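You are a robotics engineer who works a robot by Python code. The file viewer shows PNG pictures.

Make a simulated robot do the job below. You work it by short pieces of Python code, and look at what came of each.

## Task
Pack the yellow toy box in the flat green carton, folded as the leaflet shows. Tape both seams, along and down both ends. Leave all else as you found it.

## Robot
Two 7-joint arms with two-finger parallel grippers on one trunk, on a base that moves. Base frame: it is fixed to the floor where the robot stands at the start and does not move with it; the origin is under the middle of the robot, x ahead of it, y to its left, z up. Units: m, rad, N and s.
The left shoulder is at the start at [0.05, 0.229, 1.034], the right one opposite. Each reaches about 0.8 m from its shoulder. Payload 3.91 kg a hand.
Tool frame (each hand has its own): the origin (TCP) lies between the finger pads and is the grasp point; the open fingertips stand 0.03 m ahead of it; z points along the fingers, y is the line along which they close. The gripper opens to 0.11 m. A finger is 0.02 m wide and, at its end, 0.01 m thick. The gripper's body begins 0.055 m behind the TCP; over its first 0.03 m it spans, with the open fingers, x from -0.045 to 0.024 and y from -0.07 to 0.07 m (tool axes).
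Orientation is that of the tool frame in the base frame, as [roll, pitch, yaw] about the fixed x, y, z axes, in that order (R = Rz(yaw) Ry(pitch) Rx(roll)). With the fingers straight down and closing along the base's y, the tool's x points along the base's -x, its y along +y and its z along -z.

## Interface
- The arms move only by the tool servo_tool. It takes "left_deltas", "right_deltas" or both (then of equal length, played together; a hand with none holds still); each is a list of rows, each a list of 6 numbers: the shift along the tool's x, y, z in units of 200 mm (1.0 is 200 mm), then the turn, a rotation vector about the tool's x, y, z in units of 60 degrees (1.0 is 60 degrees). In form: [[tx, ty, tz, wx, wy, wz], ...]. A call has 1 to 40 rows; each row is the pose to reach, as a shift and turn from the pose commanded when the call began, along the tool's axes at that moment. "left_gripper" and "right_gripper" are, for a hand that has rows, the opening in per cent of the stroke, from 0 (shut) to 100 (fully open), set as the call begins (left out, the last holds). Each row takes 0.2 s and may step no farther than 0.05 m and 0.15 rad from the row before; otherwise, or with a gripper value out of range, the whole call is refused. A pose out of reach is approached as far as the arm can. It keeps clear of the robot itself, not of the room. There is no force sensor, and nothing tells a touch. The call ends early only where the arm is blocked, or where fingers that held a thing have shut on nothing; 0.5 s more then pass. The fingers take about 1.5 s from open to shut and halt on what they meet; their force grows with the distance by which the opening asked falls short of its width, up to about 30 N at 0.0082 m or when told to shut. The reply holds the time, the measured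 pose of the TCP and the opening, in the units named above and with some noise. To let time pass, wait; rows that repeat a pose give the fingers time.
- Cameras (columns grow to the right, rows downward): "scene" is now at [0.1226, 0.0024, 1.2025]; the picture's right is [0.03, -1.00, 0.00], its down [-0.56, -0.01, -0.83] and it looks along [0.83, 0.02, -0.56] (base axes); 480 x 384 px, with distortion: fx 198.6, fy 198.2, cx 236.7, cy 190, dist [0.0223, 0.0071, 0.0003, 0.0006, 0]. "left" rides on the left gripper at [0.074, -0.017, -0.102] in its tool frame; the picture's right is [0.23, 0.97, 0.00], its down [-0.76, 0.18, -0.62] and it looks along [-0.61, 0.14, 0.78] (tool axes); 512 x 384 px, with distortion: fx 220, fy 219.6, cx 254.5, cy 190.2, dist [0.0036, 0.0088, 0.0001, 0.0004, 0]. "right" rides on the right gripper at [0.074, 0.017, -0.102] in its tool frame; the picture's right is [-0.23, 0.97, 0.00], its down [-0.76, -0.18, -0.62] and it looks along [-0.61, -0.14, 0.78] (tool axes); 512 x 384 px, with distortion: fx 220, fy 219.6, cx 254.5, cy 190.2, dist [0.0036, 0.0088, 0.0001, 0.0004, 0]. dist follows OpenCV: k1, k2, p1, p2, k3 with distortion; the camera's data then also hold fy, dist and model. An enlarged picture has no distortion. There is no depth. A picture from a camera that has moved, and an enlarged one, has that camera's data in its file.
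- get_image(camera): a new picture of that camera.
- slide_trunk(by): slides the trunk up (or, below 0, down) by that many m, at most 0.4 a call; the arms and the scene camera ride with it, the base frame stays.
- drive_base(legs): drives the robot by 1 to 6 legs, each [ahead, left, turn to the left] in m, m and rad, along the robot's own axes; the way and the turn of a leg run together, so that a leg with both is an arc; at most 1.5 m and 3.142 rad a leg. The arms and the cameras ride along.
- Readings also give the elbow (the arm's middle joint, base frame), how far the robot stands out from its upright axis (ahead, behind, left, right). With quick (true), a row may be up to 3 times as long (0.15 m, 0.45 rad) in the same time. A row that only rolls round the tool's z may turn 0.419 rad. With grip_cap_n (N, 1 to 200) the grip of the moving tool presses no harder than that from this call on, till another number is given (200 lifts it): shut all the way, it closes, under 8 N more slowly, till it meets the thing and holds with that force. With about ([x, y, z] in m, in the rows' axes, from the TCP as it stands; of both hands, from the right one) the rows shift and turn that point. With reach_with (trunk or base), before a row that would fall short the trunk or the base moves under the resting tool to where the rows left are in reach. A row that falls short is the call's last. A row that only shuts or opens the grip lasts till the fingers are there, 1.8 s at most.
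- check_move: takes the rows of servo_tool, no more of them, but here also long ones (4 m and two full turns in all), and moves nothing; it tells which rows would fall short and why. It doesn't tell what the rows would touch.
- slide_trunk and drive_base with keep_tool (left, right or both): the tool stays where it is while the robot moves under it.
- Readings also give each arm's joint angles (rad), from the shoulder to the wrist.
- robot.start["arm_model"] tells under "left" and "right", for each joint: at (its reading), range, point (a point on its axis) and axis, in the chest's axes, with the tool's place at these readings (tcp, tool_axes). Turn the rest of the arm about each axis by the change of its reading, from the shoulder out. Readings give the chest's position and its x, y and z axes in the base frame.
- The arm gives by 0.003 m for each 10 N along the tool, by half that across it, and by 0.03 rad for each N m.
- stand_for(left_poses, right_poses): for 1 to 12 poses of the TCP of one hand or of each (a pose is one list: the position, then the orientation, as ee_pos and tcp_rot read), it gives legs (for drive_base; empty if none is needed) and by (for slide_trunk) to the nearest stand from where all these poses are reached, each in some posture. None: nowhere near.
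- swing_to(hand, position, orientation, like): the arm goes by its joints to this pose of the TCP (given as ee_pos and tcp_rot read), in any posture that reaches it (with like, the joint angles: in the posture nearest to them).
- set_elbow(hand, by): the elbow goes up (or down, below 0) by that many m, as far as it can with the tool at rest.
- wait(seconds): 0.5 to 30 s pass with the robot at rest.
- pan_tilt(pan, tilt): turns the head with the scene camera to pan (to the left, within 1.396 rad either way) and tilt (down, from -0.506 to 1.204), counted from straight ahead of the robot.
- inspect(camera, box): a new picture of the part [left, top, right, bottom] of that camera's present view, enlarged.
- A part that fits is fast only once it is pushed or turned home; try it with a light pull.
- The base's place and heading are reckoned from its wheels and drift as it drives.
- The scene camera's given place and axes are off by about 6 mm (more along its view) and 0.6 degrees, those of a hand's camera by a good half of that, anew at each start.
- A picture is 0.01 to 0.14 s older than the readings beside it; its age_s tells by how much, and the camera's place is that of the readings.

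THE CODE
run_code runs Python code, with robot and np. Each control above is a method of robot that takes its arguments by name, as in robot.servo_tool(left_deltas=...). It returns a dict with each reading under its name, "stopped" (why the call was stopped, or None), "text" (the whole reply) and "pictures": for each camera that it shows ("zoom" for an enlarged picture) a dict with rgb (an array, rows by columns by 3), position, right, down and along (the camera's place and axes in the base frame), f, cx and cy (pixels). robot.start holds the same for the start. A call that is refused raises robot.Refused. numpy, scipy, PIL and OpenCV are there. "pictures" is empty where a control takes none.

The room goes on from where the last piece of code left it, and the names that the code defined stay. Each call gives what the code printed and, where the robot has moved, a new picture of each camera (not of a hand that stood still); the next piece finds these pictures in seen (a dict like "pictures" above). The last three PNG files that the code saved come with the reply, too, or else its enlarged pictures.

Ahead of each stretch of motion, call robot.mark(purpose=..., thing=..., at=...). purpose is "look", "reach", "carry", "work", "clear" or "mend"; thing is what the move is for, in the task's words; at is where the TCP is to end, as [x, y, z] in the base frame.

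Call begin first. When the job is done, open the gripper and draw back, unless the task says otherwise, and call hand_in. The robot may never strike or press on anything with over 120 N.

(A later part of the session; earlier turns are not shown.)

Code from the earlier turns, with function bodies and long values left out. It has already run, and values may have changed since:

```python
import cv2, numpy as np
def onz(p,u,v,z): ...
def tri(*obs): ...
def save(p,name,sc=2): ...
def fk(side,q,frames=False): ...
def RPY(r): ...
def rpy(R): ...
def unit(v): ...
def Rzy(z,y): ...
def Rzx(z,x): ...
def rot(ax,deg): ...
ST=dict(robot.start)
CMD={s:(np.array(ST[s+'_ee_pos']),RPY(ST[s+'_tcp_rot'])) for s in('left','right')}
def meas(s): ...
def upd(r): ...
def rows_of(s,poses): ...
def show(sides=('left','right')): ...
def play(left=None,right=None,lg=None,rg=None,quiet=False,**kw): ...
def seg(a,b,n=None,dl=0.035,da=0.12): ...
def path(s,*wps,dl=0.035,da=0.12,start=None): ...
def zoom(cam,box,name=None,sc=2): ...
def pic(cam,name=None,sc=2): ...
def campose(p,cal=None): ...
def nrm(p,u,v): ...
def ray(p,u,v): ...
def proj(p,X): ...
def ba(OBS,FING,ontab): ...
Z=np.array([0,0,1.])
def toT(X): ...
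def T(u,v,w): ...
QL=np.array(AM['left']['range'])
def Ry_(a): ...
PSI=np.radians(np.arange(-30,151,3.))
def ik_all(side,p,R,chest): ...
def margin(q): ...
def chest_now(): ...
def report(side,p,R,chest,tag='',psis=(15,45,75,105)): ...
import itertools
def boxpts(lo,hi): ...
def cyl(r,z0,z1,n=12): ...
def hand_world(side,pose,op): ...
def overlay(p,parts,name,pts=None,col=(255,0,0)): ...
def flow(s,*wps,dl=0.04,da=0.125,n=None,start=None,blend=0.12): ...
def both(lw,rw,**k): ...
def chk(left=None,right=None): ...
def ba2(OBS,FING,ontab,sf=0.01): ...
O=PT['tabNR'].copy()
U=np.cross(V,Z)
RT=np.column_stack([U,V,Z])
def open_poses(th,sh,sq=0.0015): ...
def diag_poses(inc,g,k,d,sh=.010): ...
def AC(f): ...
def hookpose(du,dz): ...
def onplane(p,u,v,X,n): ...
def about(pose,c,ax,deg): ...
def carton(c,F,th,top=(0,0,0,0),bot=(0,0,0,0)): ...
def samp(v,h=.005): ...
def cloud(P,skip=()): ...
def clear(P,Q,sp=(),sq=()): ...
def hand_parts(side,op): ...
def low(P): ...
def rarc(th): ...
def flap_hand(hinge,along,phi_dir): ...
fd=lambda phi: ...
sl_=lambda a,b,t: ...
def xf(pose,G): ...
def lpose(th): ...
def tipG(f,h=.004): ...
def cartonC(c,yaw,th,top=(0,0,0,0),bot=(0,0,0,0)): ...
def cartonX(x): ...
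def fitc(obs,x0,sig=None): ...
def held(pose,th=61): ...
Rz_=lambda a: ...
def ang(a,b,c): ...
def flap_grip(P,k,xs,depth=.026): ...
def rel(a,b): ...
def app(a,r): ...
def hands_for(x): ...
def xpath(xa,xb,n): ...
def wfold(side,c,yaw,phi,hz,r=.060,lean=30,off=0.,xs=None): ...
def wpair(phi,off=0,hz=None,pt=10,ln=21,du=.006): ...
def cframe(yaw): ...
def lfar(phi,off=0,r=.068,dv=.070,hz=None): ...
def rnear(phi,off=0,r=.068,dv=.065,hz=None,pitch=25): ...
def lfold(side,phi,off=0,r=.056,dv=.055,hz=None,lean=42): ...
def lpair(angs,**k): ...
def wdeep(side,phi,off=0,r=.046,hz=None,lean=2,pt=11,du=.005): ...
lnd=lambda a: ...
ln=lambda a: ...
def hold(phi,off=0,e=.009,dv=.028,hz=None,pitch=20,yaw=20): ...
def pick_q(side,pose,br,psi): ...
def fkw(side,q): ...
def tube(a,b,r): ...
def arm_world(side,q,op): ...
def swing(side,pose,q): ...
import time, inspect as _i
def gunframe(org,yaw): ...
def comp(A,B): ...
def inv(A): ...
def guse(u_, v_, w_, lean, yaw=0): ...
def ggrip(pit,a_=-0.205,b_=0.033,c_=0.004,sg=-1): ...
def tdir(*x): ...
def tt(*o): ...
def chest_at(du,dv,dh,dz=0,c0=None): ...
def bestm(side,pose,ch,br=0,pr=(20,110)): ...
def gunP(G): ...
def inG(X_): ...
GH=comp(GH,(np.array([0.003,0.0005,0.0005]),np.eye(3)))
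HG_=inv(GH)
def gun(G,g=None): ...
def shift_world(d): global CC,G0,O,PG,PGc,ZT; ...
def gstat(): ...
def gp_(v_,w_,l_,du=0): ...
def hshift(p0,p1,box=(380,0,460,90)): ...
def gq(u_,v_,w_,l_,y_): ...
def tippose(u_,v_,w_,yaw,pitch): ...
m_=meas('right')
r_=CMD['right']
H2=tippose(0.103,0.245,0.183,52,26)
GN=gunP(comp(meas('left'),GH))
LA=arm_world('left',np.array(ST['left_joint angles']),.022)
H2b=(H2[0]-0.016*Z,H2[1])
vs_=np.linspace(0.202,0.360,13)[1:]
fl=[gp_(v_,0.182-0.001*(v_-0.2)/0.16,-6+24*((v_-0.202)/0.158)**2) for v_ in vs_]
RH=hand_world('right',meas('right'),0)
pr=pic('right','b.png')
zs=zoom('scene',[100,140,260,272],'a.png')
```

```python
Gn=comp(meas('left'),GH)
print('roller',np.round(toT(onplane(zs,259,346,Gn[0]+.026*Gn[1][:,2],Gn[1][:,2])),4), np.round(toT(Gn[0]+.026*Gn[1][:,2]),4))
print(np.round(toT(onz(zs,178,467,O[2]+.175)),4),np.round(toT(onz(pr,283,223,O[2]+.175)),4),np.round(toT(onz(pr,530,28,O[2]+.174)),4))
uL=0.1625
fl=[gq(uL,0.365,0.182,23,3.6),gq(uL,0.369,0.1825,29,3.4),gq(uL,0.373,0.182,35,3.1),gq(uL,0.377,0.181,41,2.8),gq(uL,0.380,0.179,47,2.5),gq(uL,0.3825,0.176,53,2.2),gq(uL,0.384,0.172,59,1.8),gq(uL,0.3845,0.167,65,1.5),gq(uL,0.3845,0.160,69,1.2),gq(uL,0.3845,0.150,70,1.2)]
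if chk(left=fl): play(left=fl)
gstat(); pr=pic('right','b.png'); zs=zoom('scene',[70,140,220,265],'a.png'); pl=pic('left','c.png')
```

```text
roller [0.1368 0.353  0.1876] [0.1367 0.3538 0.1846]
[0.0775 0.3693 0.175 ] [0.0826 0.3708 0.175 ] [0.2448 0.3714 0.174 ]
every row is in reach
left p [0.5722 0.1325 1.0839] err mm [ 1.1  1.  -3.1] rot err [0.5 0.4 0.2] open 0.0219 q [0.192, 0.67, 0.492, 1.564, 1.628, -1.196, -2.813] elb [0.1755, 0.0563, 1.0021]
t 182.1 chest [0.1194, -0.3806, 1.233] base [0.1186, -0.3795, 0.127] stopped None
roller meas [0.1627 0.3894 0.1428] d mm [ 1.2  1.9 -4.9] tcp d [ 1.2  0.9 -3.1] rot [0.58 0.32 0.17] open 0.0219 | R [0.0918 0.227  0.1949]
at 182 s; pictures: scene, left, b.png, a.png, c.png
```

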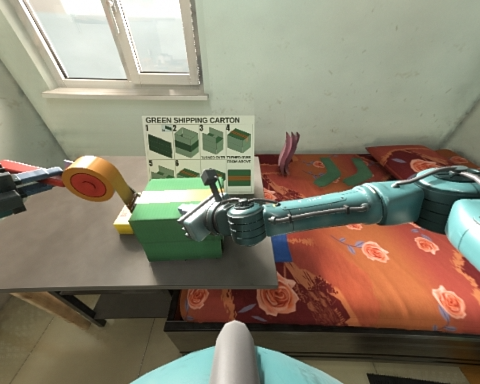

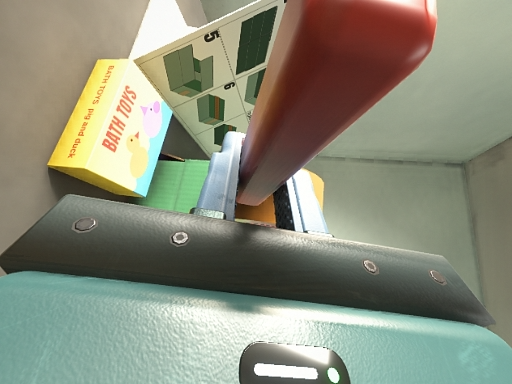

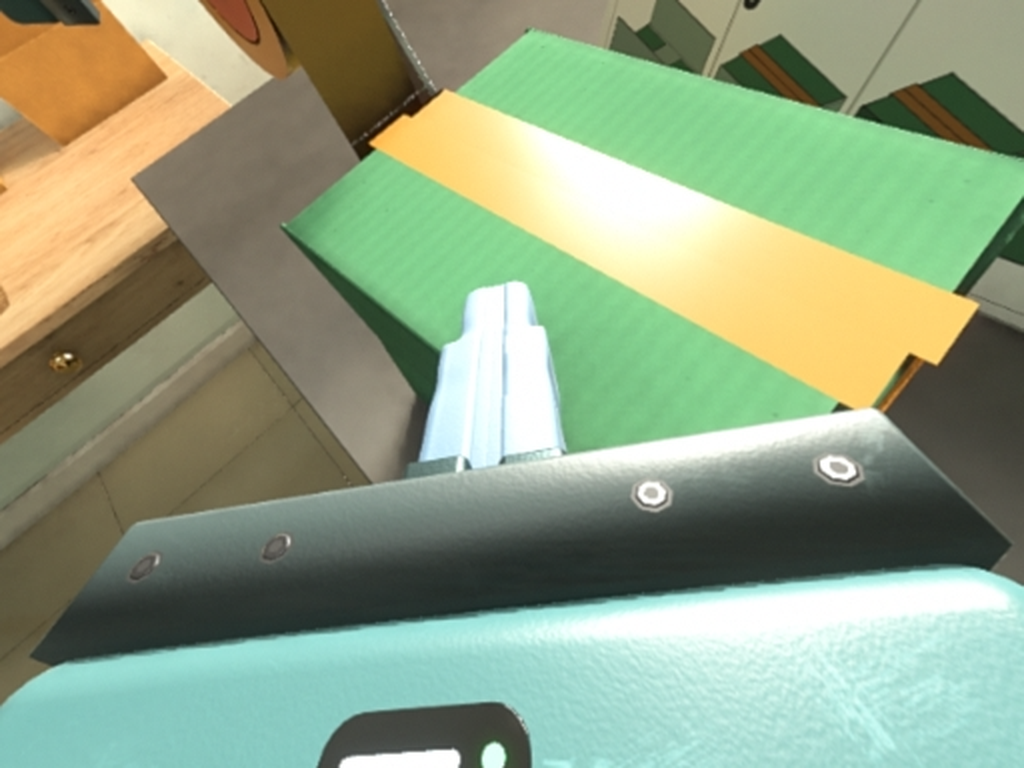

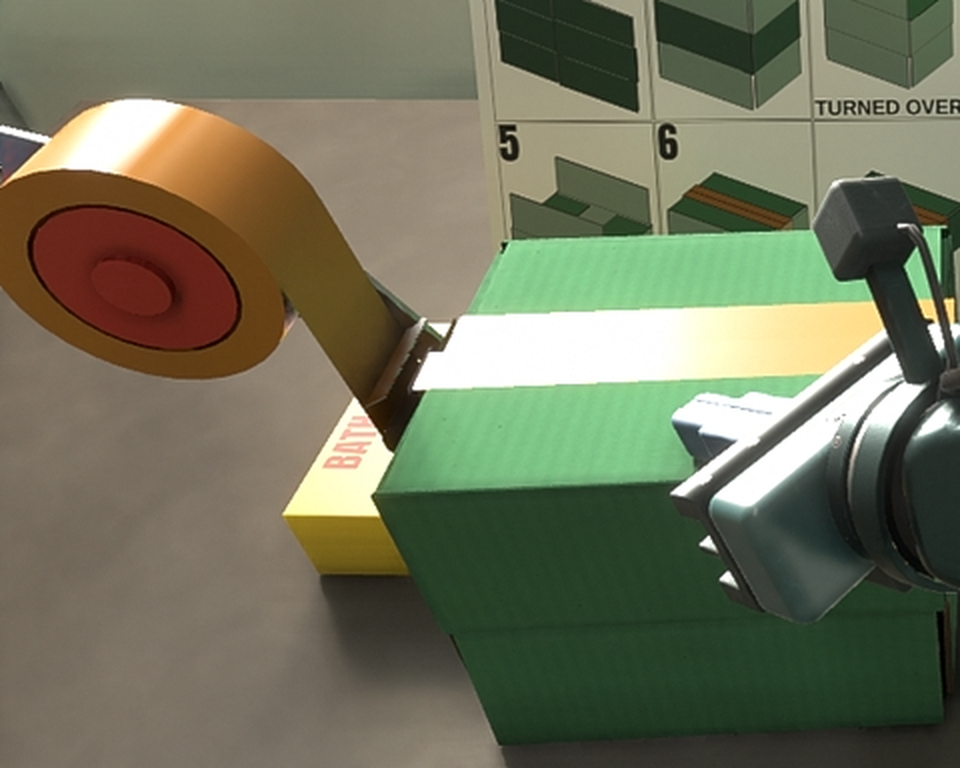

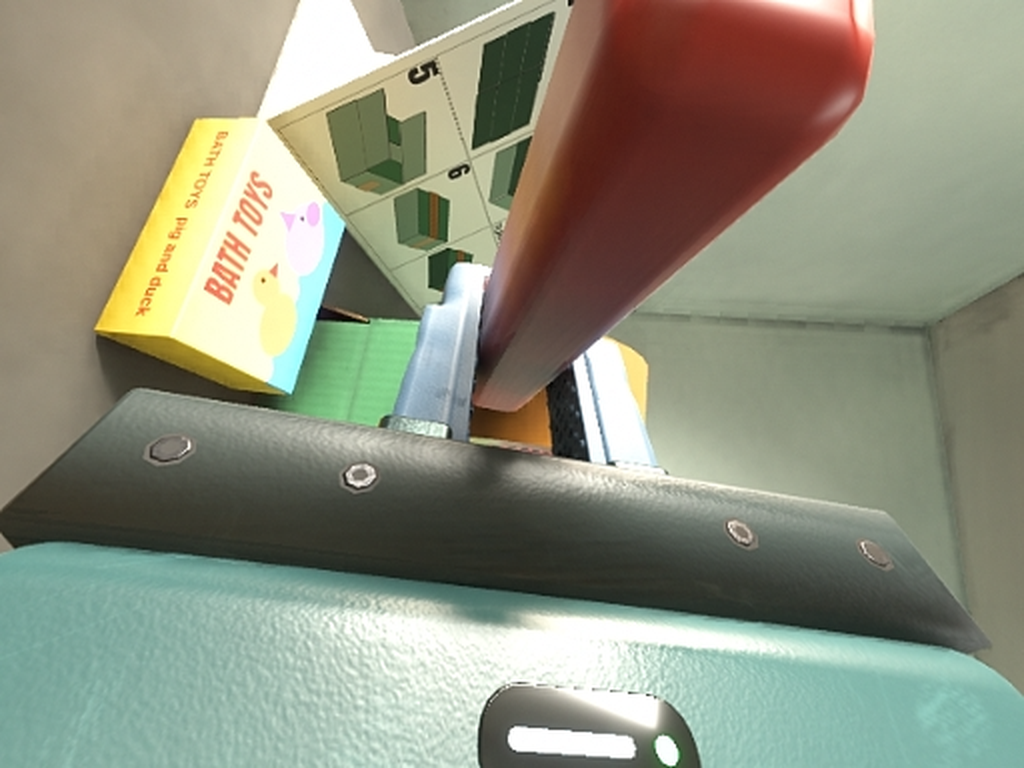

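```python
zd=zoom('right',[160,25,245,90],'b.png'); zc=zoom('scene',[112,180,162,220],'a.png')
Gn=comp(meas('left'),GH); overlay(zc,{k:gun(Gn)[k] for k in('roller','blade')},'c.png')
```

```text
at 182 s; pictures: b.png, a.png, c.png
```

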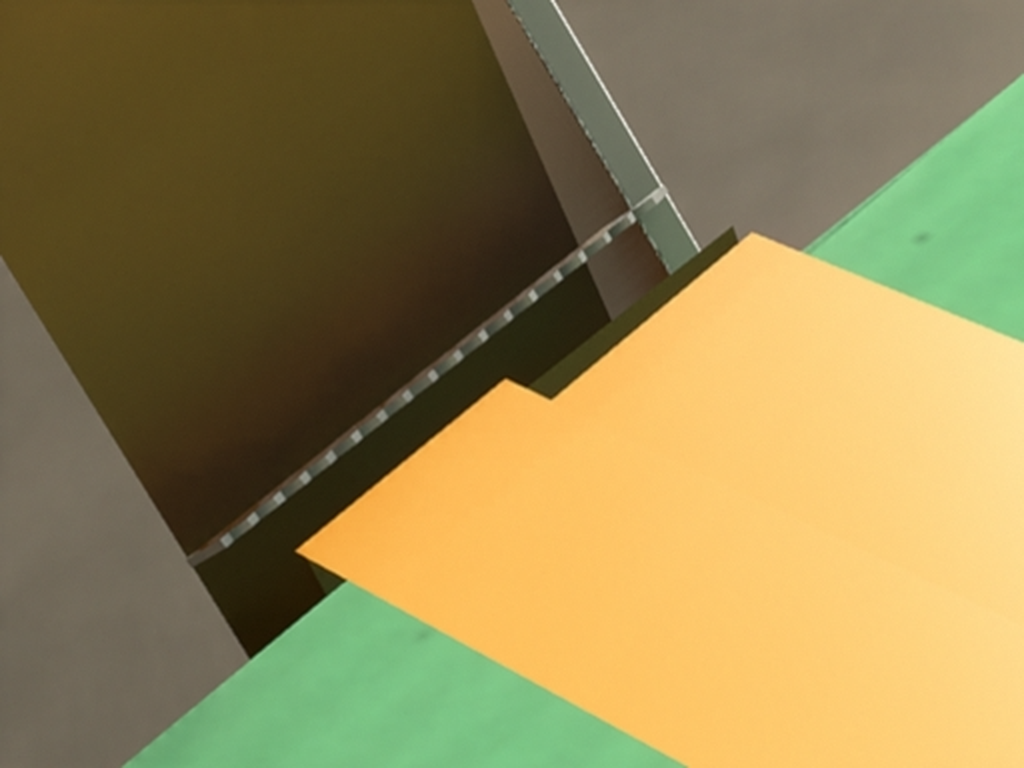

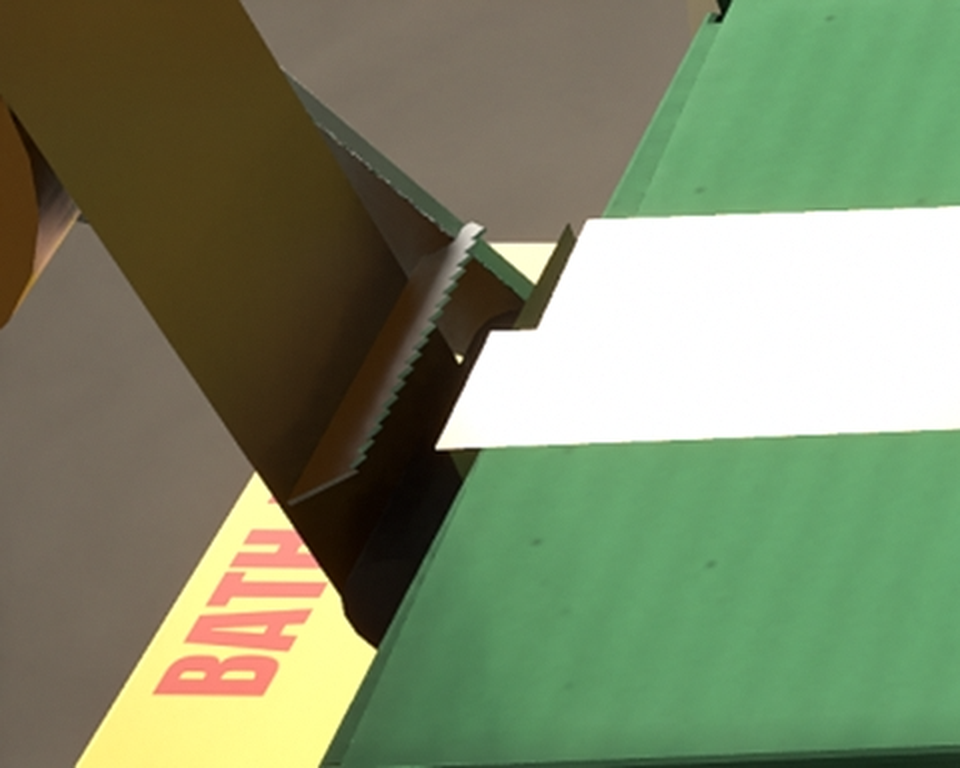

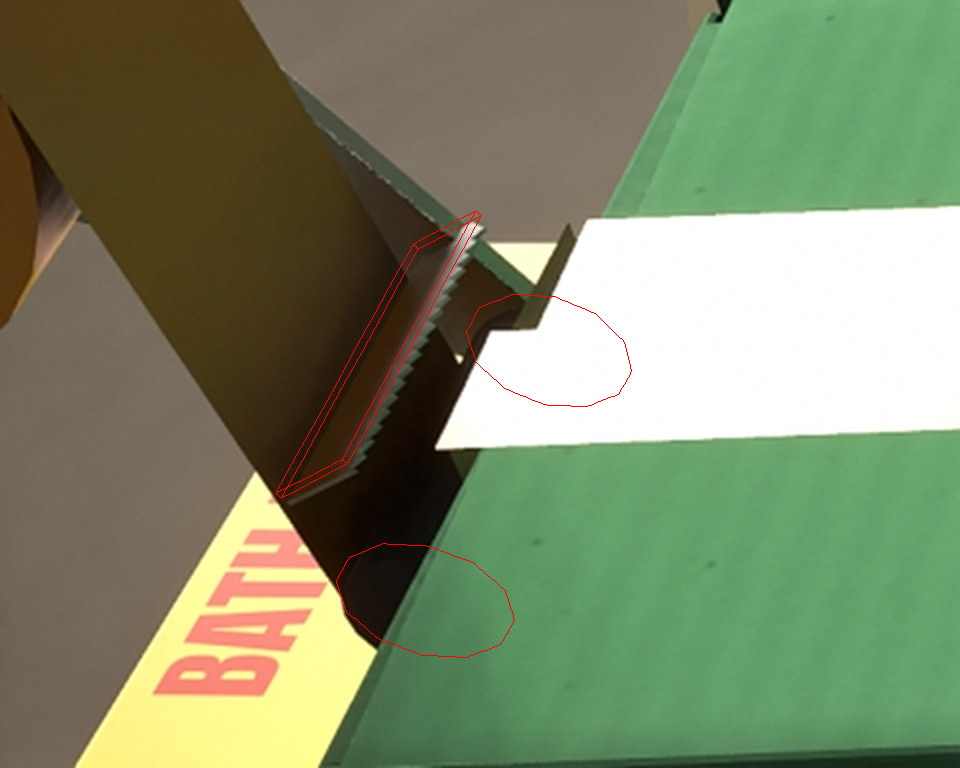

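```python
fl=[gq(uL,0.383,0.148,70,1.2),gq(uL,0.382,0.143,70,1.2),gq(uL,0.3815,0.136,70,1.2),gq(uL,0.3815,0.128,70,1.2),gq(uL,0.3815,0.120,70,1.2),gq(uL,0.3815,0.113,70,1.2)]
if chk(left=fl): play(left=fl)
gstat(); pr=pic('right','b.png'); zs=zoom('scene',[70,140,220,265],'a.png'); zl=zoom('left',[120,130,240,220],'c.png')
```

```text
every row is in reach
left p [0.5729 0.1296 1.0514] err mm [1.5 1.1 1.4] rot err [0.8 0.2 0.2] open 0.0219 q [0.164, 0.621, 0.49, 1.525, 1.628, -1.18, -2.906] elb [0.1733, 0.0469, 0.9923]
t 183.7 chest [0.1194, -0.3805, 1.233] base [0.1186, -0.3795, 0.127] stopped None
roller meas [0.1634 0.3869 0.1096] d mm [ 1.9  2.4 -1.1] tcp d [1.6 0.9 1.4] rot [0.82 0.07 0.16] open 0.0219 | R [0.0918 0.2271 0.1949]
at 184 s; pictures: scene, left, b.png, a.png, c.png
```

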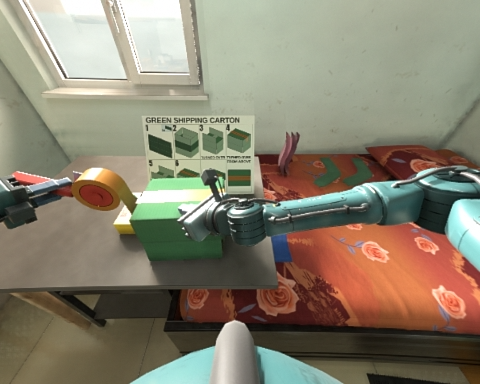

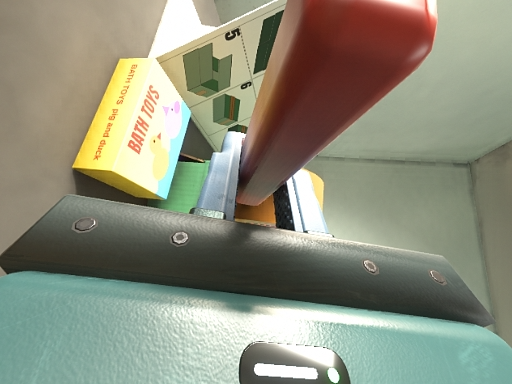

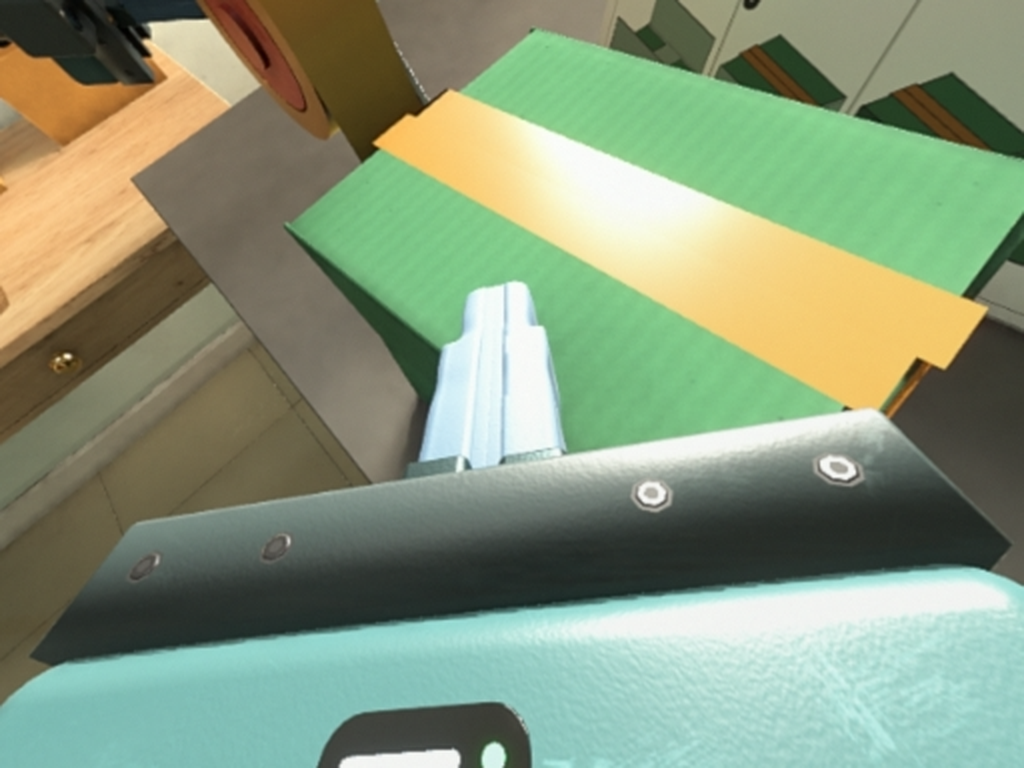

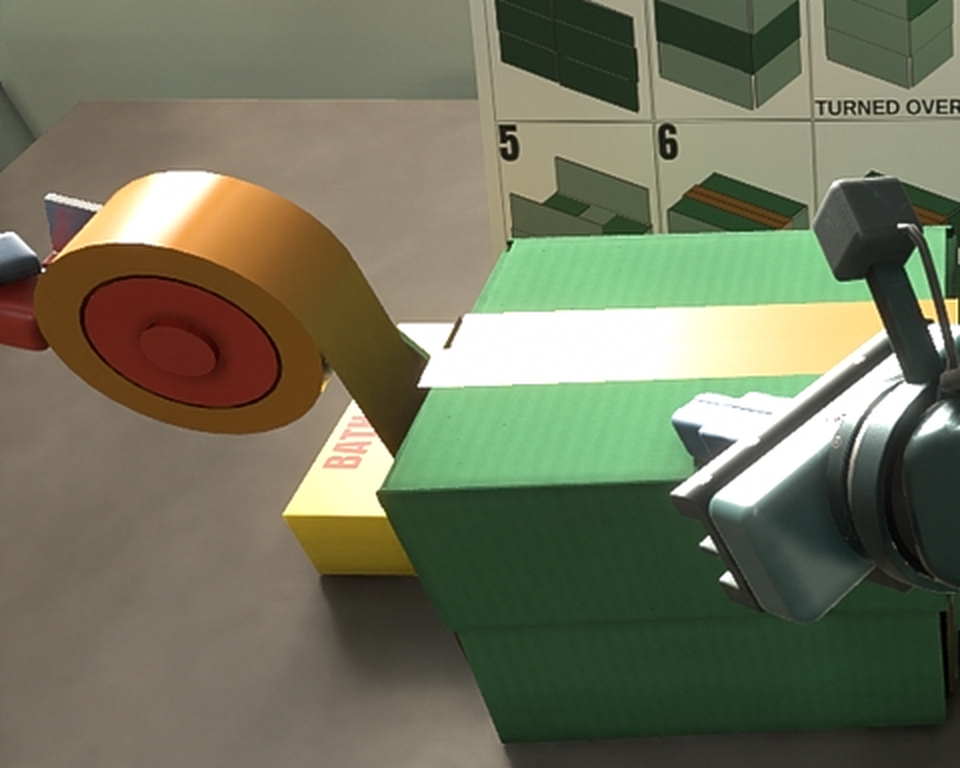

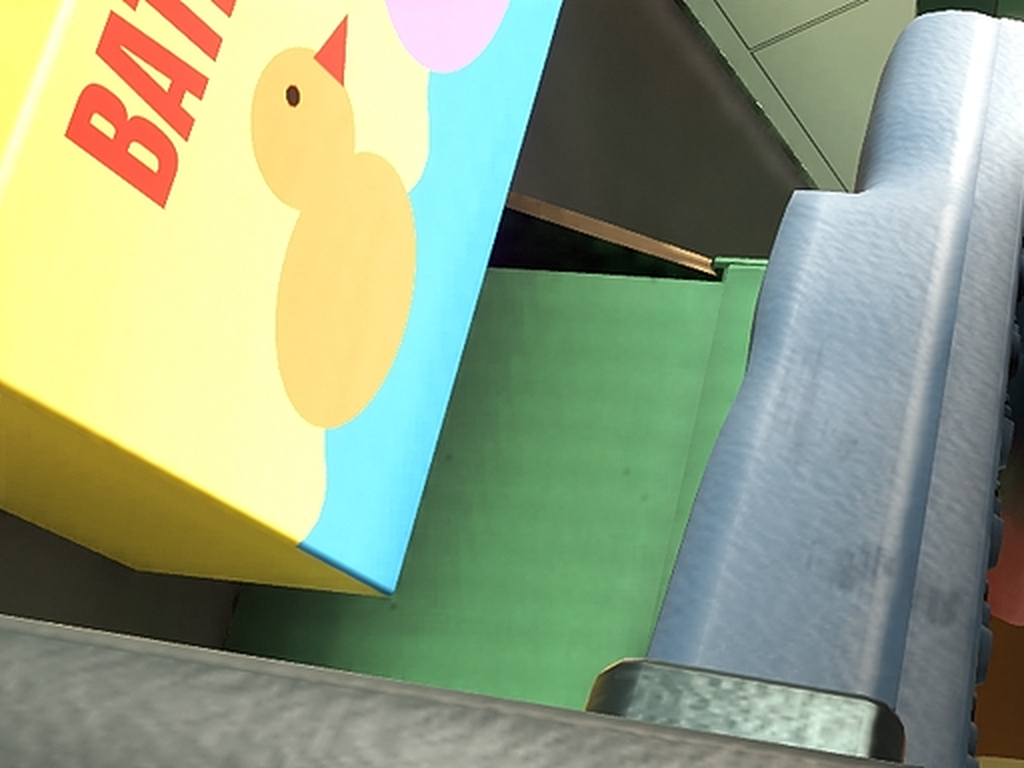

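```python
fl=[gq(uL,0.382,0.112,64,1.2),gq(uL,0.3825,0.111,58,1.2),gq(uL,0.383,0.110,52,1.2),gq(uL,0.3835,0.109,46,1.2),gq(uL,0.384,0.108,41,1.2),gq(uL,0.3855,0.107,37,1.2)]
if chk(left=fl): play(left=fl)
gstat(); pr=pic('right','b.png'); zs=zoom('scene',[100,165,180,230],'a.png')
```

```text
every row is in reach
left p [0.5845 0.0497 1.1283] err mm [ 1.9 -0.2  3.4] rot err [ 0.2 -0.4  0.4] open 0.0219 q [0.243, 0.836, 0.229, 1.967, 1.164, -1.166, -2.569] elb [0.1756, 0.094, 1.0388]
t 185.2 chest [0.1192, -0.3807, 1.233] base [0.1186, -0.3795, 0.127] stopped None
roller meas [0.1654 0.3885 0.108 ] d mm [3.9 0.  3.3] tcp d [ 1.9 -0.4  3.4] rot [ 0.11 -0.44  0.39] open 0.0219 | R [0.0916 0.2269 0.1948]
at 185 s; pictures: scene, left, b.png, a.png
```

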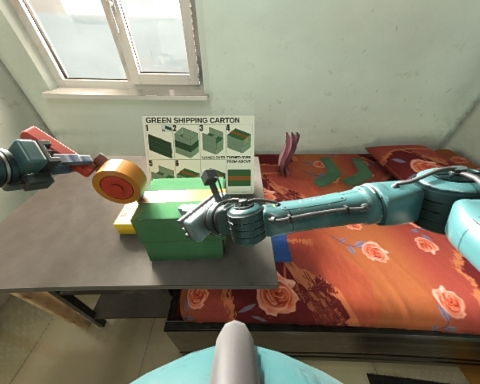

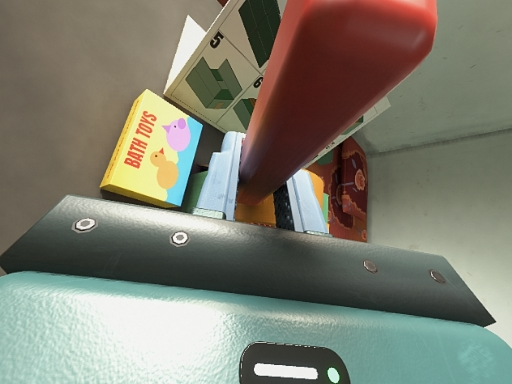

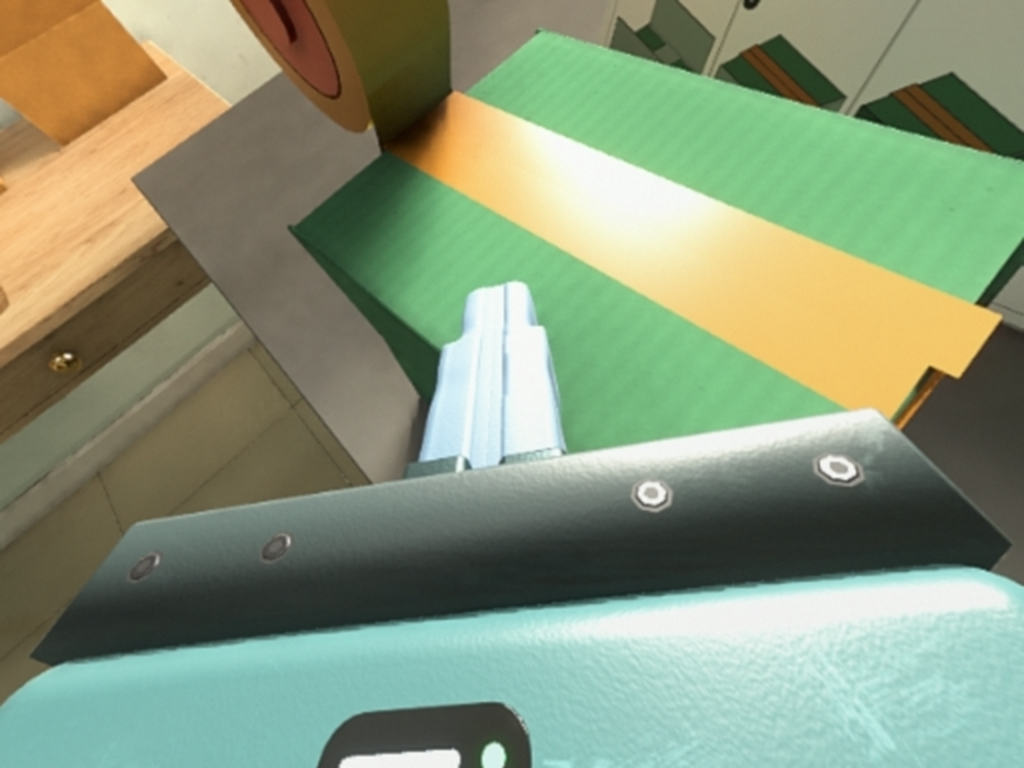

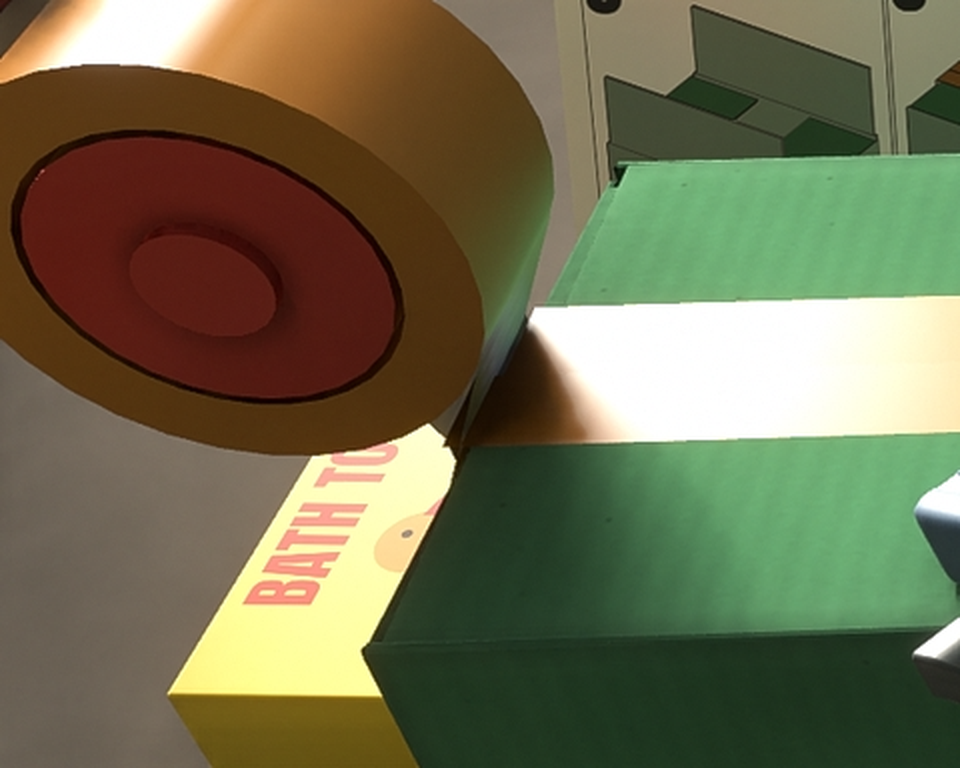

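```python
fl=[gq(uL,0.3855,0.102,36,1.2),gq(uL,0.388,0.097,35,1.2),gq(uL,0.397,0.097,34,1.2),gq(uL,0.409,0.105,33,1.2),gq(uL,0.418,0.120,32,1.2)]
play(left=fl)
gstat(); pr=pic('right','b.png'); zs=zoom('scene',[100,175,170,230],'a.png')
```

```text
left p [0.5817 0.0641 1.1452] err mm [ 0.7 -2.1 -0.3] rot err [-0.5  0.1 -0.2] open 0.0219 q [0.3, 0.897, 0.22, 1.943, 1.182, -1.222, -2.601] elb [0.1817, 0.1055, 1.059]
t 186.7 chest [0.1194, -0.3809, 1.2328] base [0.1186, -0.3795, 0.127] stopped None
roller meas [0.1613 0.4173 0.118 ] d mm [-0.2 -3.7  0.3] tcp d [ 0.5 -2.1 -0.3] rot [-0.46  0.13 -0.2 ] open 0.0219 | R [0.0918 0.2267 0.1948]
at 187 s; pictures: scene, left, b.png, a.png
```

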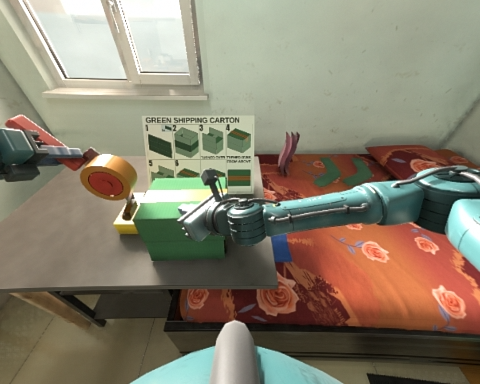

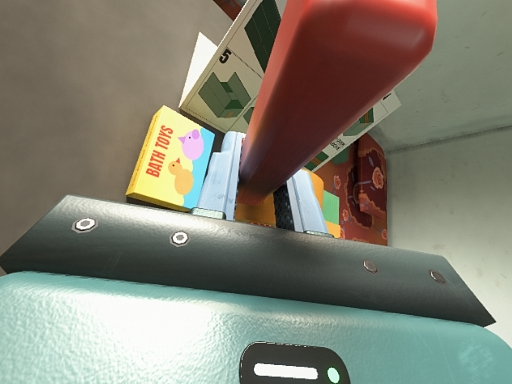

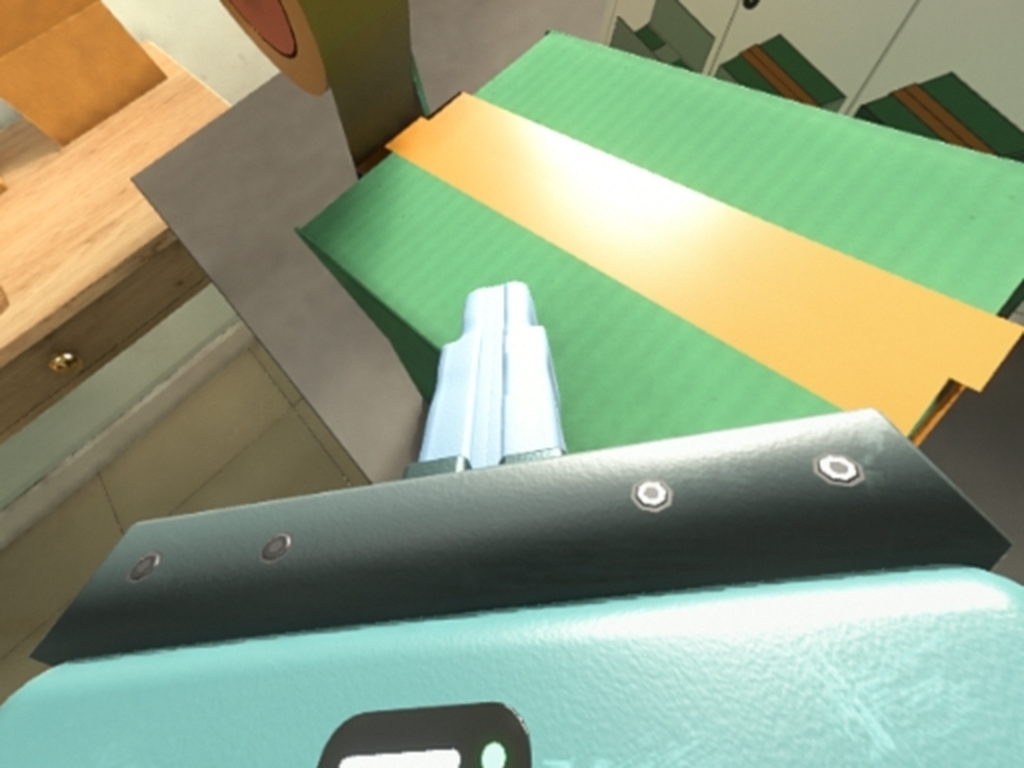

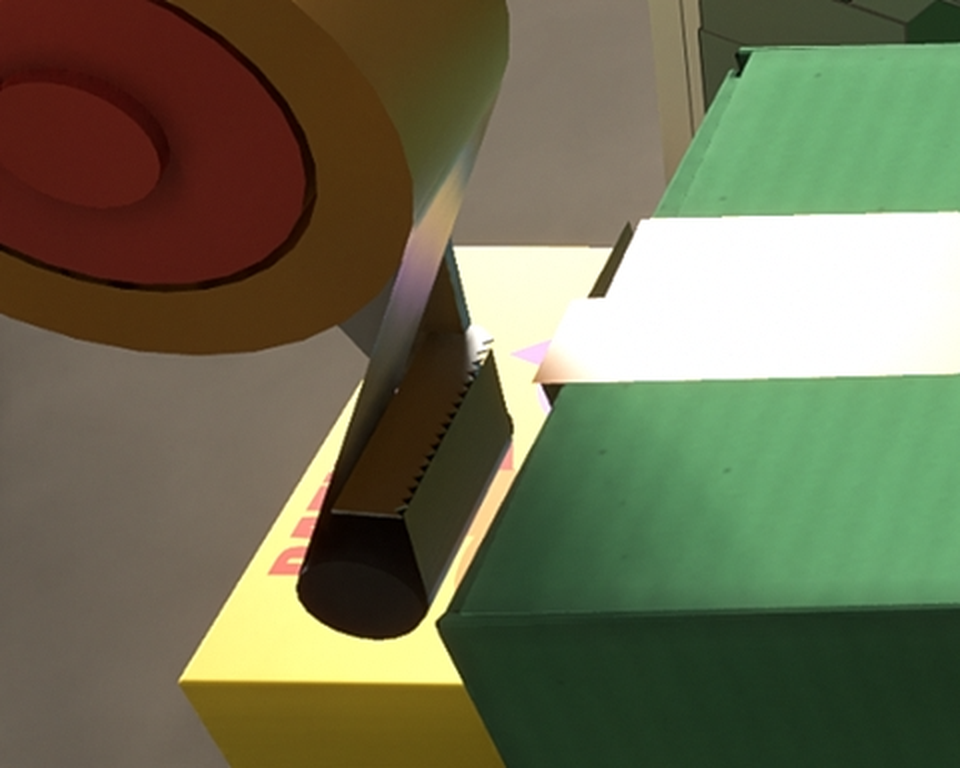

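```python
HR=meas('right')
def armw(side,pose,ch_,psi,op,br=0):
    q_=ik_all(side,pose[0],pose[1],ch_)[0][br][int(np.argmin(abs(np.degrees(PSI)-psi)))]
    A=arm_world(side,q_,op); c0=chest_now(); M=comp(ch_,inv(c0))
    return {k:M[0]+np.asarray(v)@M[1].T for k,v in A.items()},q_
for du,dv,dz in [(0,0,0),(0,-0.10,0),(0,-0.15,0),(0,-0.2,0),(0,-0.15,-0.08)]:
    c_=chest_at(du,dv,0,dz); print('shift',du,dv,dz)
    report('right',HR[0],HR[1],c_,'R',psis=(-30,0,30,60))
    for l_ in (-30,-40,-50,-60):
        P_=comp(guse(0.176,0.128,0.115,l_,1.2),HG_); m_,ps_=bestm('left',P_,c_)
        if m_<-0.5: print(l_,'out'); continue
        LA,q_=armw('left',P_,c_,min(ps_,100),.022)
        print(l_,m_,ps_,np.round(q_,1),[clear(LA,armw('right',HR,c_,p_,0)[0]) for p_ in (0,30,60)])
```

```text
shift 0 0 0
R right br 0 ..........++++++........++++##############################+++ [ 1.9  0.1 -1.3  2.2] | [ 1.9  0.2 -1.2  2.7] | [ 1.9  0.3 -1.1 -3.1] | [ 1.9  0.4 -0.9 -2.6]
R right br 1 ....................+++++++++++++++.......................... [ 1.9 -3.   1.3 -0.9] | [ 1.9 -2.9  1.2 -0.4] | [ 1.9 -2.8  1.1  0. ] | [ 1.9 -2.8  0.9  0.5]
-30 0.13 90 [ 1.5 -0.3 -1.6  1.2  0.5 -1.8 -2. ] ['0 fore/wrist', '0 fore/wrist', '0 fore/wrist']
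-40 -0.04 90 [ 1.4 -0.4 -1.6  1.   0.3 -1.8 -2.2] ['0 fore/fore', '0 fore/fore', '0 fore/fore']
-50 -0.22 90 [ 1.3 -0.6 -1.6  0.7  0.1 -1.8 -2.4] ['0 fore/wrist', '0 fore/fore', '0 fore/wrist']
-60 out
shift 0 -0.1 0
R right br 0 ......................++++###############################++++ [ 1.6 -0.1 -1.   2.4] | [ 1.6  0.  -1.   2.8] | [ 1.6  0.2 -1.  -3. ] | [ 1.6  0.2 -0.9 -2.5]
R right br 1 ............................................................. [ 1.6  3.1  1.  -0.8] | [ 1.6 -3.1  1.  -0.3] | [ 1.6 -3.   1.   0.1] | [ 1.6 -2.9  0.9  0.6]
-30 0.25 108 [ 1.6  0.1 -1.7  1.6  0.6 -1.8 -1.9] ['12 fore/wrist', '12 fore/wrist', '12 fore/wrist']
-40 0.15 108 [ 1.5 -0.1 -1.7  1.5  0.5 -1.9 -2.1] ['0 fore/wrist', '0 fore/wrist', '0 fore/wrist']
-50 0.11 51 [ 0.9 -0.3 -1.1  1.3 -0.6 -1.9 -2.8] ['0 fore/fore', '0 fore/fore', '0 fore/fore']
-60 0.08 78 [ 1.  -0.3 -1.4  1.1 -0.3 -1.9 -2.6] ['0 fore/wrist', '0 fore/fore', '0 fore/wrist']
shift 0 -0.15 0
R right br 0 .....................+++++++++++++#############++++++++++++++ [ 1.5 -0.2 -0.9  2.4] | [ 1.5 -0.  -0.9  2.9] | [ 1.5  0.1 -0.9 -3. ] | [ 1.5  0.2 -0.9 -2.5]
R right br 1 ............................................................. [ 1.5  3.   0.9 -0.7] | [ 1.5  3.1  0.9 -0.3] | [ 1.5 -3.1  0.9  0.2] | [ 1.5 -3.   0.9  0.6]
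-30 0.27 108 [ 1.6  0.2 -1.7  1.8  0.6 -1.8 -1.9] ['13 fore/wrist', '13 fore/wrist', '13 fore/wrist']
-40 0.15 108 [ 1.5  0.1 -1.7  1.6  0.5 -1.9 -2. ] ['0 fore/wrist', '0 fore/wrist', '0 fore/fore']
-50 0.12 48 [ 0.8 -0.2 -1.1  1.5 -0.6 -1.9 -2.9] ['0 upper/fore', '0 fore/fore', '0 fore/fore']
-60 0.14 57 [ 0.8 -0.2 -1.2  1.3 -0.7 -1.9 -2.9] ['0 fore/fore', '0 fore/fore', '0 wrist/fore']
shift 0 -0.2 0
R right br 0 ..............................+++++++++++++++++++++.......... [ 1.2 -0.3 -0.8  2.5] | [ 1.2 -0.1 -0.8  2.9] | [ 1.2  0.  -0.9 -2.9] | [ 1.2  0.2 -0.8 -2.5]
R right br 1 .............................................++++++.......... [ 1.2  2.9  0.8 -0.6] | [ 1.2  3.   0.8 -0.2] | [ 1.2 -3.1  0.9  0.2] | [ 1.2 -3.   0.8  0.6]
-30 0.31 108 [ 1.6  0.4 -1.7  1.9  0.6 -1.8 -1.9] ['13 fore/wrist', '13 fore/wrist', '13 fore/wrist']
-40 0.17 108 [ 1.5  0.2 -1.7  1.8  0.5 -1.9 -2. ] ['0 fore/wrist', '0 fore/wrist', '0 fore/wrist']
-50 0.1 51 [ 0.8  0.  -1.1  1.7 -0.5 -1.9 -2.9] ['0 fore/wrist', '0 fore/wrist', '0 fore/wrist']
-60 0.11 60 [ 0.8 -0.  -1.2  1.5 -0.6 -1.9 -2.9] ['0 upper/fore', '0 fore/fore', '0 fore/fore']
shift 0 -0.15 -0.08
R right br 0 ....................++++++++++++++#############++++++++++++++ [ 1.5 -0.2 -1.1  2.6] | [ 1.5 -0.  -1.1  3. ] | [ 1.5  0.2 -1.1 -2.8] | [ 1.5  0.4 -1.  -2.4]
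R right br 1 .............................++++++++++++++++++++++++++++++++ [ 1.5  2.9  1.1 -0.5] | [ 1.5  3.1  1.1 -0.1] | [ 1.5 -3.   1.1  0.3] | [ 1.5 -2.8  1.   0.7]
-30 0.32 108 [ 1.9  0.2 -1.7  1.8  0.9 -1.8 -1.9] ['9 fore/wrist', '9 fore/wrist', '9 fore/wrist']
-40 0.18 108 [ 1.7  0.1 -1.7  1.7  0.7 -1.9 -2.1] ['0 fore/wrist', '0 fore/wrist', '0 fore/fore']
-50 0.07 108 [ 1.6 -0.  -1.7  1.5  0.5 -2.  -2.2] ['0 upper/wrist', '0 fore/fore', '0 fore/camarm']
-60 0.01 54 [ 1.  -0.2 -1.1  1.4 -0.5 -2.  -3. ] ['0 fore/fore', '0 fore/fore', '0 wrist/fore']
at 187 s; pictures: none, as the robot has not moved
```

```python
def spheres(side,pose,ch_,mm=0.12):
    o_=ik_all(side,pose[0],pose[1],ch_)
    if o_ is None or o_[0] is None: return None
    q_=o_[0][0]; el_=o_[1]
    m_=np.minimum(q_-QL[:,0],QL[:,1]-q_).min(1); m_=np.where(np.isnan(m_),-1,m_)
    return q_,el_,m_
q_,el_,m_=spheres('right',HR,chest_now()); j_=np.argmin(np.abs(q_-np.array(ST['right_joint angles'])).sum(1)); print(np.degrees(PSI[j_]),q_[j_],el_[j_],ST['right_elbow'],ST['right_joint angles'])
A=arm_world('right',np.array(ST['right_joint angles']),0)
for k_ in A:
    if k_ in('upper','fore','wrist'): a_=np.array([toT(x_) for x_ in A[k_]]); print(k_,a_.shape,np.round(a_.min(0),3),np.round(a_.max(0),3))
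print(list(A.keys())); print(pick_q('right',HR,0,75))
```

```text
102.0 [ 1.3724  0.3476 -1.757   1.9276  0.2113 -0.7367 -1.8257] [ 0.4976 -0.6522  1.1705] [0.5006, -0.6505, 1.1747] [1.386, 0.346, -1.768, 1.927, 0.209, -0.735, -1.81]
wrist (24, 3) [-0.073  0.031  0.226] [0.037 0.141 0.335]
fore (24, 3) [-0.063 -0.212  0.231] [0.033 0.101 0.381]
upper (24, 3) [-0.328 -0.256  0.281] [ 0.002 -0.065  0.448]
['f+tip', 'f+', 'mf+', 'f-tip', 'f-', 'mf-', 'rail', 'house', 'bump', 'neck', 'wrist', 'cam', 'camarm', 'fore', 'upper']
[ 0.9688  0.3388 -1.339   1.9276  0.3283 -0.8443 -2.3598]
at 187 s; pictures: none, as the robot has not moved
```

```python
def armsph(side,pose,ch_):
    o_=spheres(side,pose,ch_)
    if o_ is None: return None
    q_,el_,m_=o_; q_,el_,m_=q_[::3],el_[::3],m_[::3]; sg=1 if side=='left' else -1
    S_=ch_[0]+ch_[1]@np.array([0.05,sg*0.229,0]); W_=pose[0]-0.19*pose[1][:,2]
    pts=[S_+(el_-S_)*t for t in (0.5,0.75,1)]+[el_+(W_-el_)*t for t in (0.17,0.34,0.5,0.67,0.84,1)]
    rad=[.06,.06,.06,.05,.045,.045,.045,.045,.058]
    for x_,r_ in [((0,0,-.135),.042),((0,.035,-.08),.035),((0,-.035,-.08),.035),((-.03,0,-.1),.025),((.08,-sg*.018,-.11),.032)]:
        pts.append(np.tile(pose[0]+pose[1]@np.array(x_),(len(el_),1))); rad.append(r_)
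    pts=np.stack(pts,1); rad=np.array(rad)
    L_=(pts-ch_[0])@ch_[1]; dch=np.linalg.norm(np.maximum(np.abs(L_[...,:2])-[0.08,0.09],0),axis=-1)-0.085-rad
    dch[:,:2]=1
    Tt=(pts-O)@RT; dt=np.linalg.norm(np.stack([np.maximum(-Tt[...,0],0),np.maximum(-Tt[...,1],0),np.maximum(Tt[...,2],0)],-1),axis=-1)-rad
    return pts,rad,np.minimum(np.minimum(m_*0.25,dch.min(1)),dt.min(1))
def pairscore(A,B):
    if A is None or B is None: return -1,0,0
    d=np.linalg.norm(A[0][:,None,:,None]-B[0][None,:,None],axis=-1)-A[1][:,None]-B[1][None]
    s=np.minimum(np.minimum(d.min((2,3)),A[2][:,None]),B[2][None]); i,j=np.unravel_index(np.argmax(s),s.shape)
    return round(float(s[i,j]),3),-30+9*int(i),-30+9*int(j)
def tippose2(u_,v_,w_,yaw,pitch,roll=0):
    y_,p_=np.radians(yaw),np.radians(pitch)
    z_=RT@np.array([np.cos(y_)*np.cos(p_),np.sin(y_)*np.cos(p_),-np.sin(p_)]); R_t=Rzx(z_,Z)@rot(np.array([0,0,1.]),roll)
    cs=np.array([[a,b,0.03] for a in(-.01,.01) for b in(-.011,.011)])@R_t.T; lo=cs[cs[:,2]<cs[:,2].min()+1e-4].mean(0)
    return (T(u_,v_,w_)-lo,R_t)
t0=time.time(); res=[]
for du,dv,dz,dh in itertools.product((-0.12,-0.06,0),(-0.05,-0.11,-0.17),(0,0.05),(-12,0)):
    c_=chest_at(du,dv,dh,dz); A=armsph('left',comp(guse(0.176,0.128,0.12,-48,1.2),HG_),c_)
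    if A is None or A[2].max()<0.01: continue
    for yw,pt_,rl,v_ in itertools.product((0,25,50),(8,22),(0,60),(0.22,0.31)):
        s_=pairscore(A,armsph('right',tippose2(0.10,v_,0.174,yw,pt_,rl),c_)); res.append((s_,du,dv,dz,dh,yw,pt_,rl,v_))
res.sort(reverse=True); print(time.time()-t0,len(res))
for x_ in res[:14]: print(x_)
```

```text
2.5802884101867676 744
((0.06, 114, 87), -0.06, -0.05, 0.05, -12, 25, 8, 60, 0.22)
((0.059, 132, 69), -0.06, -0.11, 0, -12, 50, 8, 60, 0.22)
((0.058, 132, 69), -0.06, -0.11, 0, -12, 50, 8, 0, 0.22)
((0.057, 132, 60), -0.06, -0.17, 0, 0, 50, 8, 60, 0.22)
((0.057, 123, 78), -0.06, -0.05, 0, -12, 25, 8, 60, 0.22)
((0.057, 123, 78), -0.06, -0.11, 0.05, -12, 50, 8, 0, 0.22)
((0.055, 123, 60), -0.06, -0.17, 0, 0, 50, 8, 0, 0.22)
((0.054, 123, 78), -0.06, -0.11, 0.05, -12, 50, 8, 60, 0.22)
((0.052, 123, 87), -0.06, -0.05, 0.05, -12, 25, 8, 0, 0.22)
((0.052, 123, 69), -0.06, -0.05, 0.05, -12, 50, 8, 0, 0.22)
((0.051, 141, 69), 0, -0.11, 0, -12, 50, 8, 60, 0.22)
((0.051, 123, 60), -0.06, -0.05, 0.05, -12, 50, 8, 60, 0.22)
((0.05, 141, 78), 0, -0.11, 0, -12, 50, 8, 0, 0.22)
((0.05, 132, 69), -0.12, -0.17, 0, 0, 50, 8, 0, 0.22)
at 187 s; pictures: none, as the robot has not moved
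```

```python
for l_ in (-35,-48,-60):
    res=[]
    for du,dv,dz,dh in itertools.product((-0.12,-0.06,0),(-0.05,-0.11,-0.17,-0.23),(-0.1,-0.05,0,0.05),(-12,0)):
        c_=chest_at(du,dv,dh,dz); A=armsph('left',comp(guse(0.176,0.128,0.042,l_,1.2),HG_),c_)
        if A is None or A[2].max()<0.0: continue
        for yw,pt_,rl,v_ in itertools.product((0,20,40),(20,),(0,20),(0.24,0.31)):
            s_=pairscore(A,armsph('right',tippose2(0.186,v_,0.096,yw,pt_,rl),c_)); res.append((s_,du,dv,dz,dh,yw,pt_,rl,v_))
    res.sort(reverse=True); print('TOP',l_)
    for x_ in res[:4]: print(x_)
print('NOW')
for du,dv,dh in [(0,0,0),(0,-0.06,0),(-0.03,-0.12,0),(-0.05,-0.15,0),(-0.05,-0.08,-10)]:
    c_=chest_at(du,dv,dh,0)
    print(du,dv,dh,[[pairscore(armsph('left',comp(guse(0.176,0.128,0.12,l_,1.2),HG_),c_),armsph('right',tippose2(0.103,0.245,0.174,52,pt_,0),c_)) for l_ in (-35,-48,-60)] for pt_ in (26,9)])
```

```text
TOP -35
((0.051, 123, 60), 0, -0.05, -0.1, -12, 40, 20, 20, 0.24)
((0.051, 123, 60), 0, -0.05, -0.1, -12, 40, 20, 0, 0.24)
((0.05, 123, 60), 0, -0.05, -0.05, -12, 40, 20, 0, 0.24)
((0.049, 123, 60), 0, -0.05, -0.05, -12, 40, 20, 20, 0.24)
TOP -48
((0.045, 132, 51), 0, -0.05, -0.1, -12, 40, 20, 0, 0.24)
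((0.042, 132, 51), 0, -0.05, -0.1, -12, 40, 20, 20, 0.24)
((0.04, 132, 60), 0, -0.05, -0.05, -12, 40, 20, 20, 0.24)
((0.037, 132, 60), 0, -0.05, -0.05, -12, 40, 20, 0, 0.24)
TOP -60
((0.018, 132, 69), 0, -0.05, -0.05, -12, 20, 20, 0, 0.24)
((0.017, 132, 69), 0, -0.05, -0.1, -12, 20, 20, 0, 0.24)
((0.016, 132, 69), 0, -0.05, -0.1, -12, 20, 20, 20, 0.24)
((0.015, 132, 69), 0, -0.05, -0.05, -12, 20, 20, 20, 0.24)
NOW
0 0 0 [[(0.004, 114, 42), (-0.044, 96, 15), (-1, 0, 0)], [(0.011, 87, 51), (-0.044, 87, 24), (-1, 0, 0)]]
0 -0.06 0 [[(0.036, 132, 51), (-0.003, 132, 33), (-0.03, 60, 105)], [(0.055, 114, 60), (0.013, 114, 42), (-0.023, 105, 42)]]
-0.03 -0.12 0 [[(0.051, 141, 51), (0.028, 141, 42), (0.004, 42, 114)], [(0.076, 123, 69), (0.051, 123, 60), (0.015, 123, 51)]]
-0.05 -0.15 0 [[(0.04, 132, 51), (0.034, 141, 51), (0.021, 42, 132)], [(0.07, 114, 69), (0.056, 123, 60), (0.031, 132, 51)]]
-0.05 -0.08 -10 [[(0.051, 141, 60), (0.035, 141, 60), (0.01, 33, 123)], [(0.075, 123, 78), (0.061, 132, 69), (0.029, 132, 60)]]
at 187 s; pictures: none, as the robot has not moved
```

```python
Pst=gq(0.176,0.128,0.118,-45,1.2)
robot.mark(purpose='mend',thing='tape down the right end of the bottom seam',at=list(map(float,Pst[0])))
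H3=tippose2(0.103,0.245,0.170,45,13)
fl=flow('left',gq(0.19,0.425,0.19,26,1.2),gq(0.228,0.39,0.245,18,1.2),dl=0.025)
r_=CMD['right']; n_=len(fl)
fr=[tippose2(0.103,0.245,0.167+0.003*t_,52-7*t_,26-13*t_) for t_ in np.linspace(0,1,n_+1)[1:]]
if chk(left=fl,right=fr): play(left=fl,right=fr)
gstat(); pr0=pic('right','a.png')
```

```text
every row is in reach
left p [ 0.6574 -0.001   1.2845] err mm [1.4 0.4 0.5] rot err [-0.2 -0.4  0.2] open 0.0219 q [1.15, 0.778, -0.37, 1.745, 0.946, -1.543, -2.484] elb [0.3264, 0.0935, 1.1603]
right p [ 0.5483 -0.2142  1.0291] err mm [ 1.  -0.7  3.6] rot err [ 0.4 -0.2  0.2] open 0.0 q [1.131, 0.353, -1.677, 1.95, -0.257, -0.859, -1.658] elb [0.4736, -0.6577, 1.1062]
t 189.2 chest [0.118, -0.3815, 1.2322] base [0.1186, -0.3795, 0.127] stopped None
roller meas [0.2297 0.3924 0.2434] d mm [ 2.7 -0.6  0.7] tcp d [1.4 0.3 0.5] rot [-0.25 -0.33  0.19] open 0.0219 | R [0.0849 0.2251 0.1901]
at 189 s; pictures: scene, right, left, a.png
```

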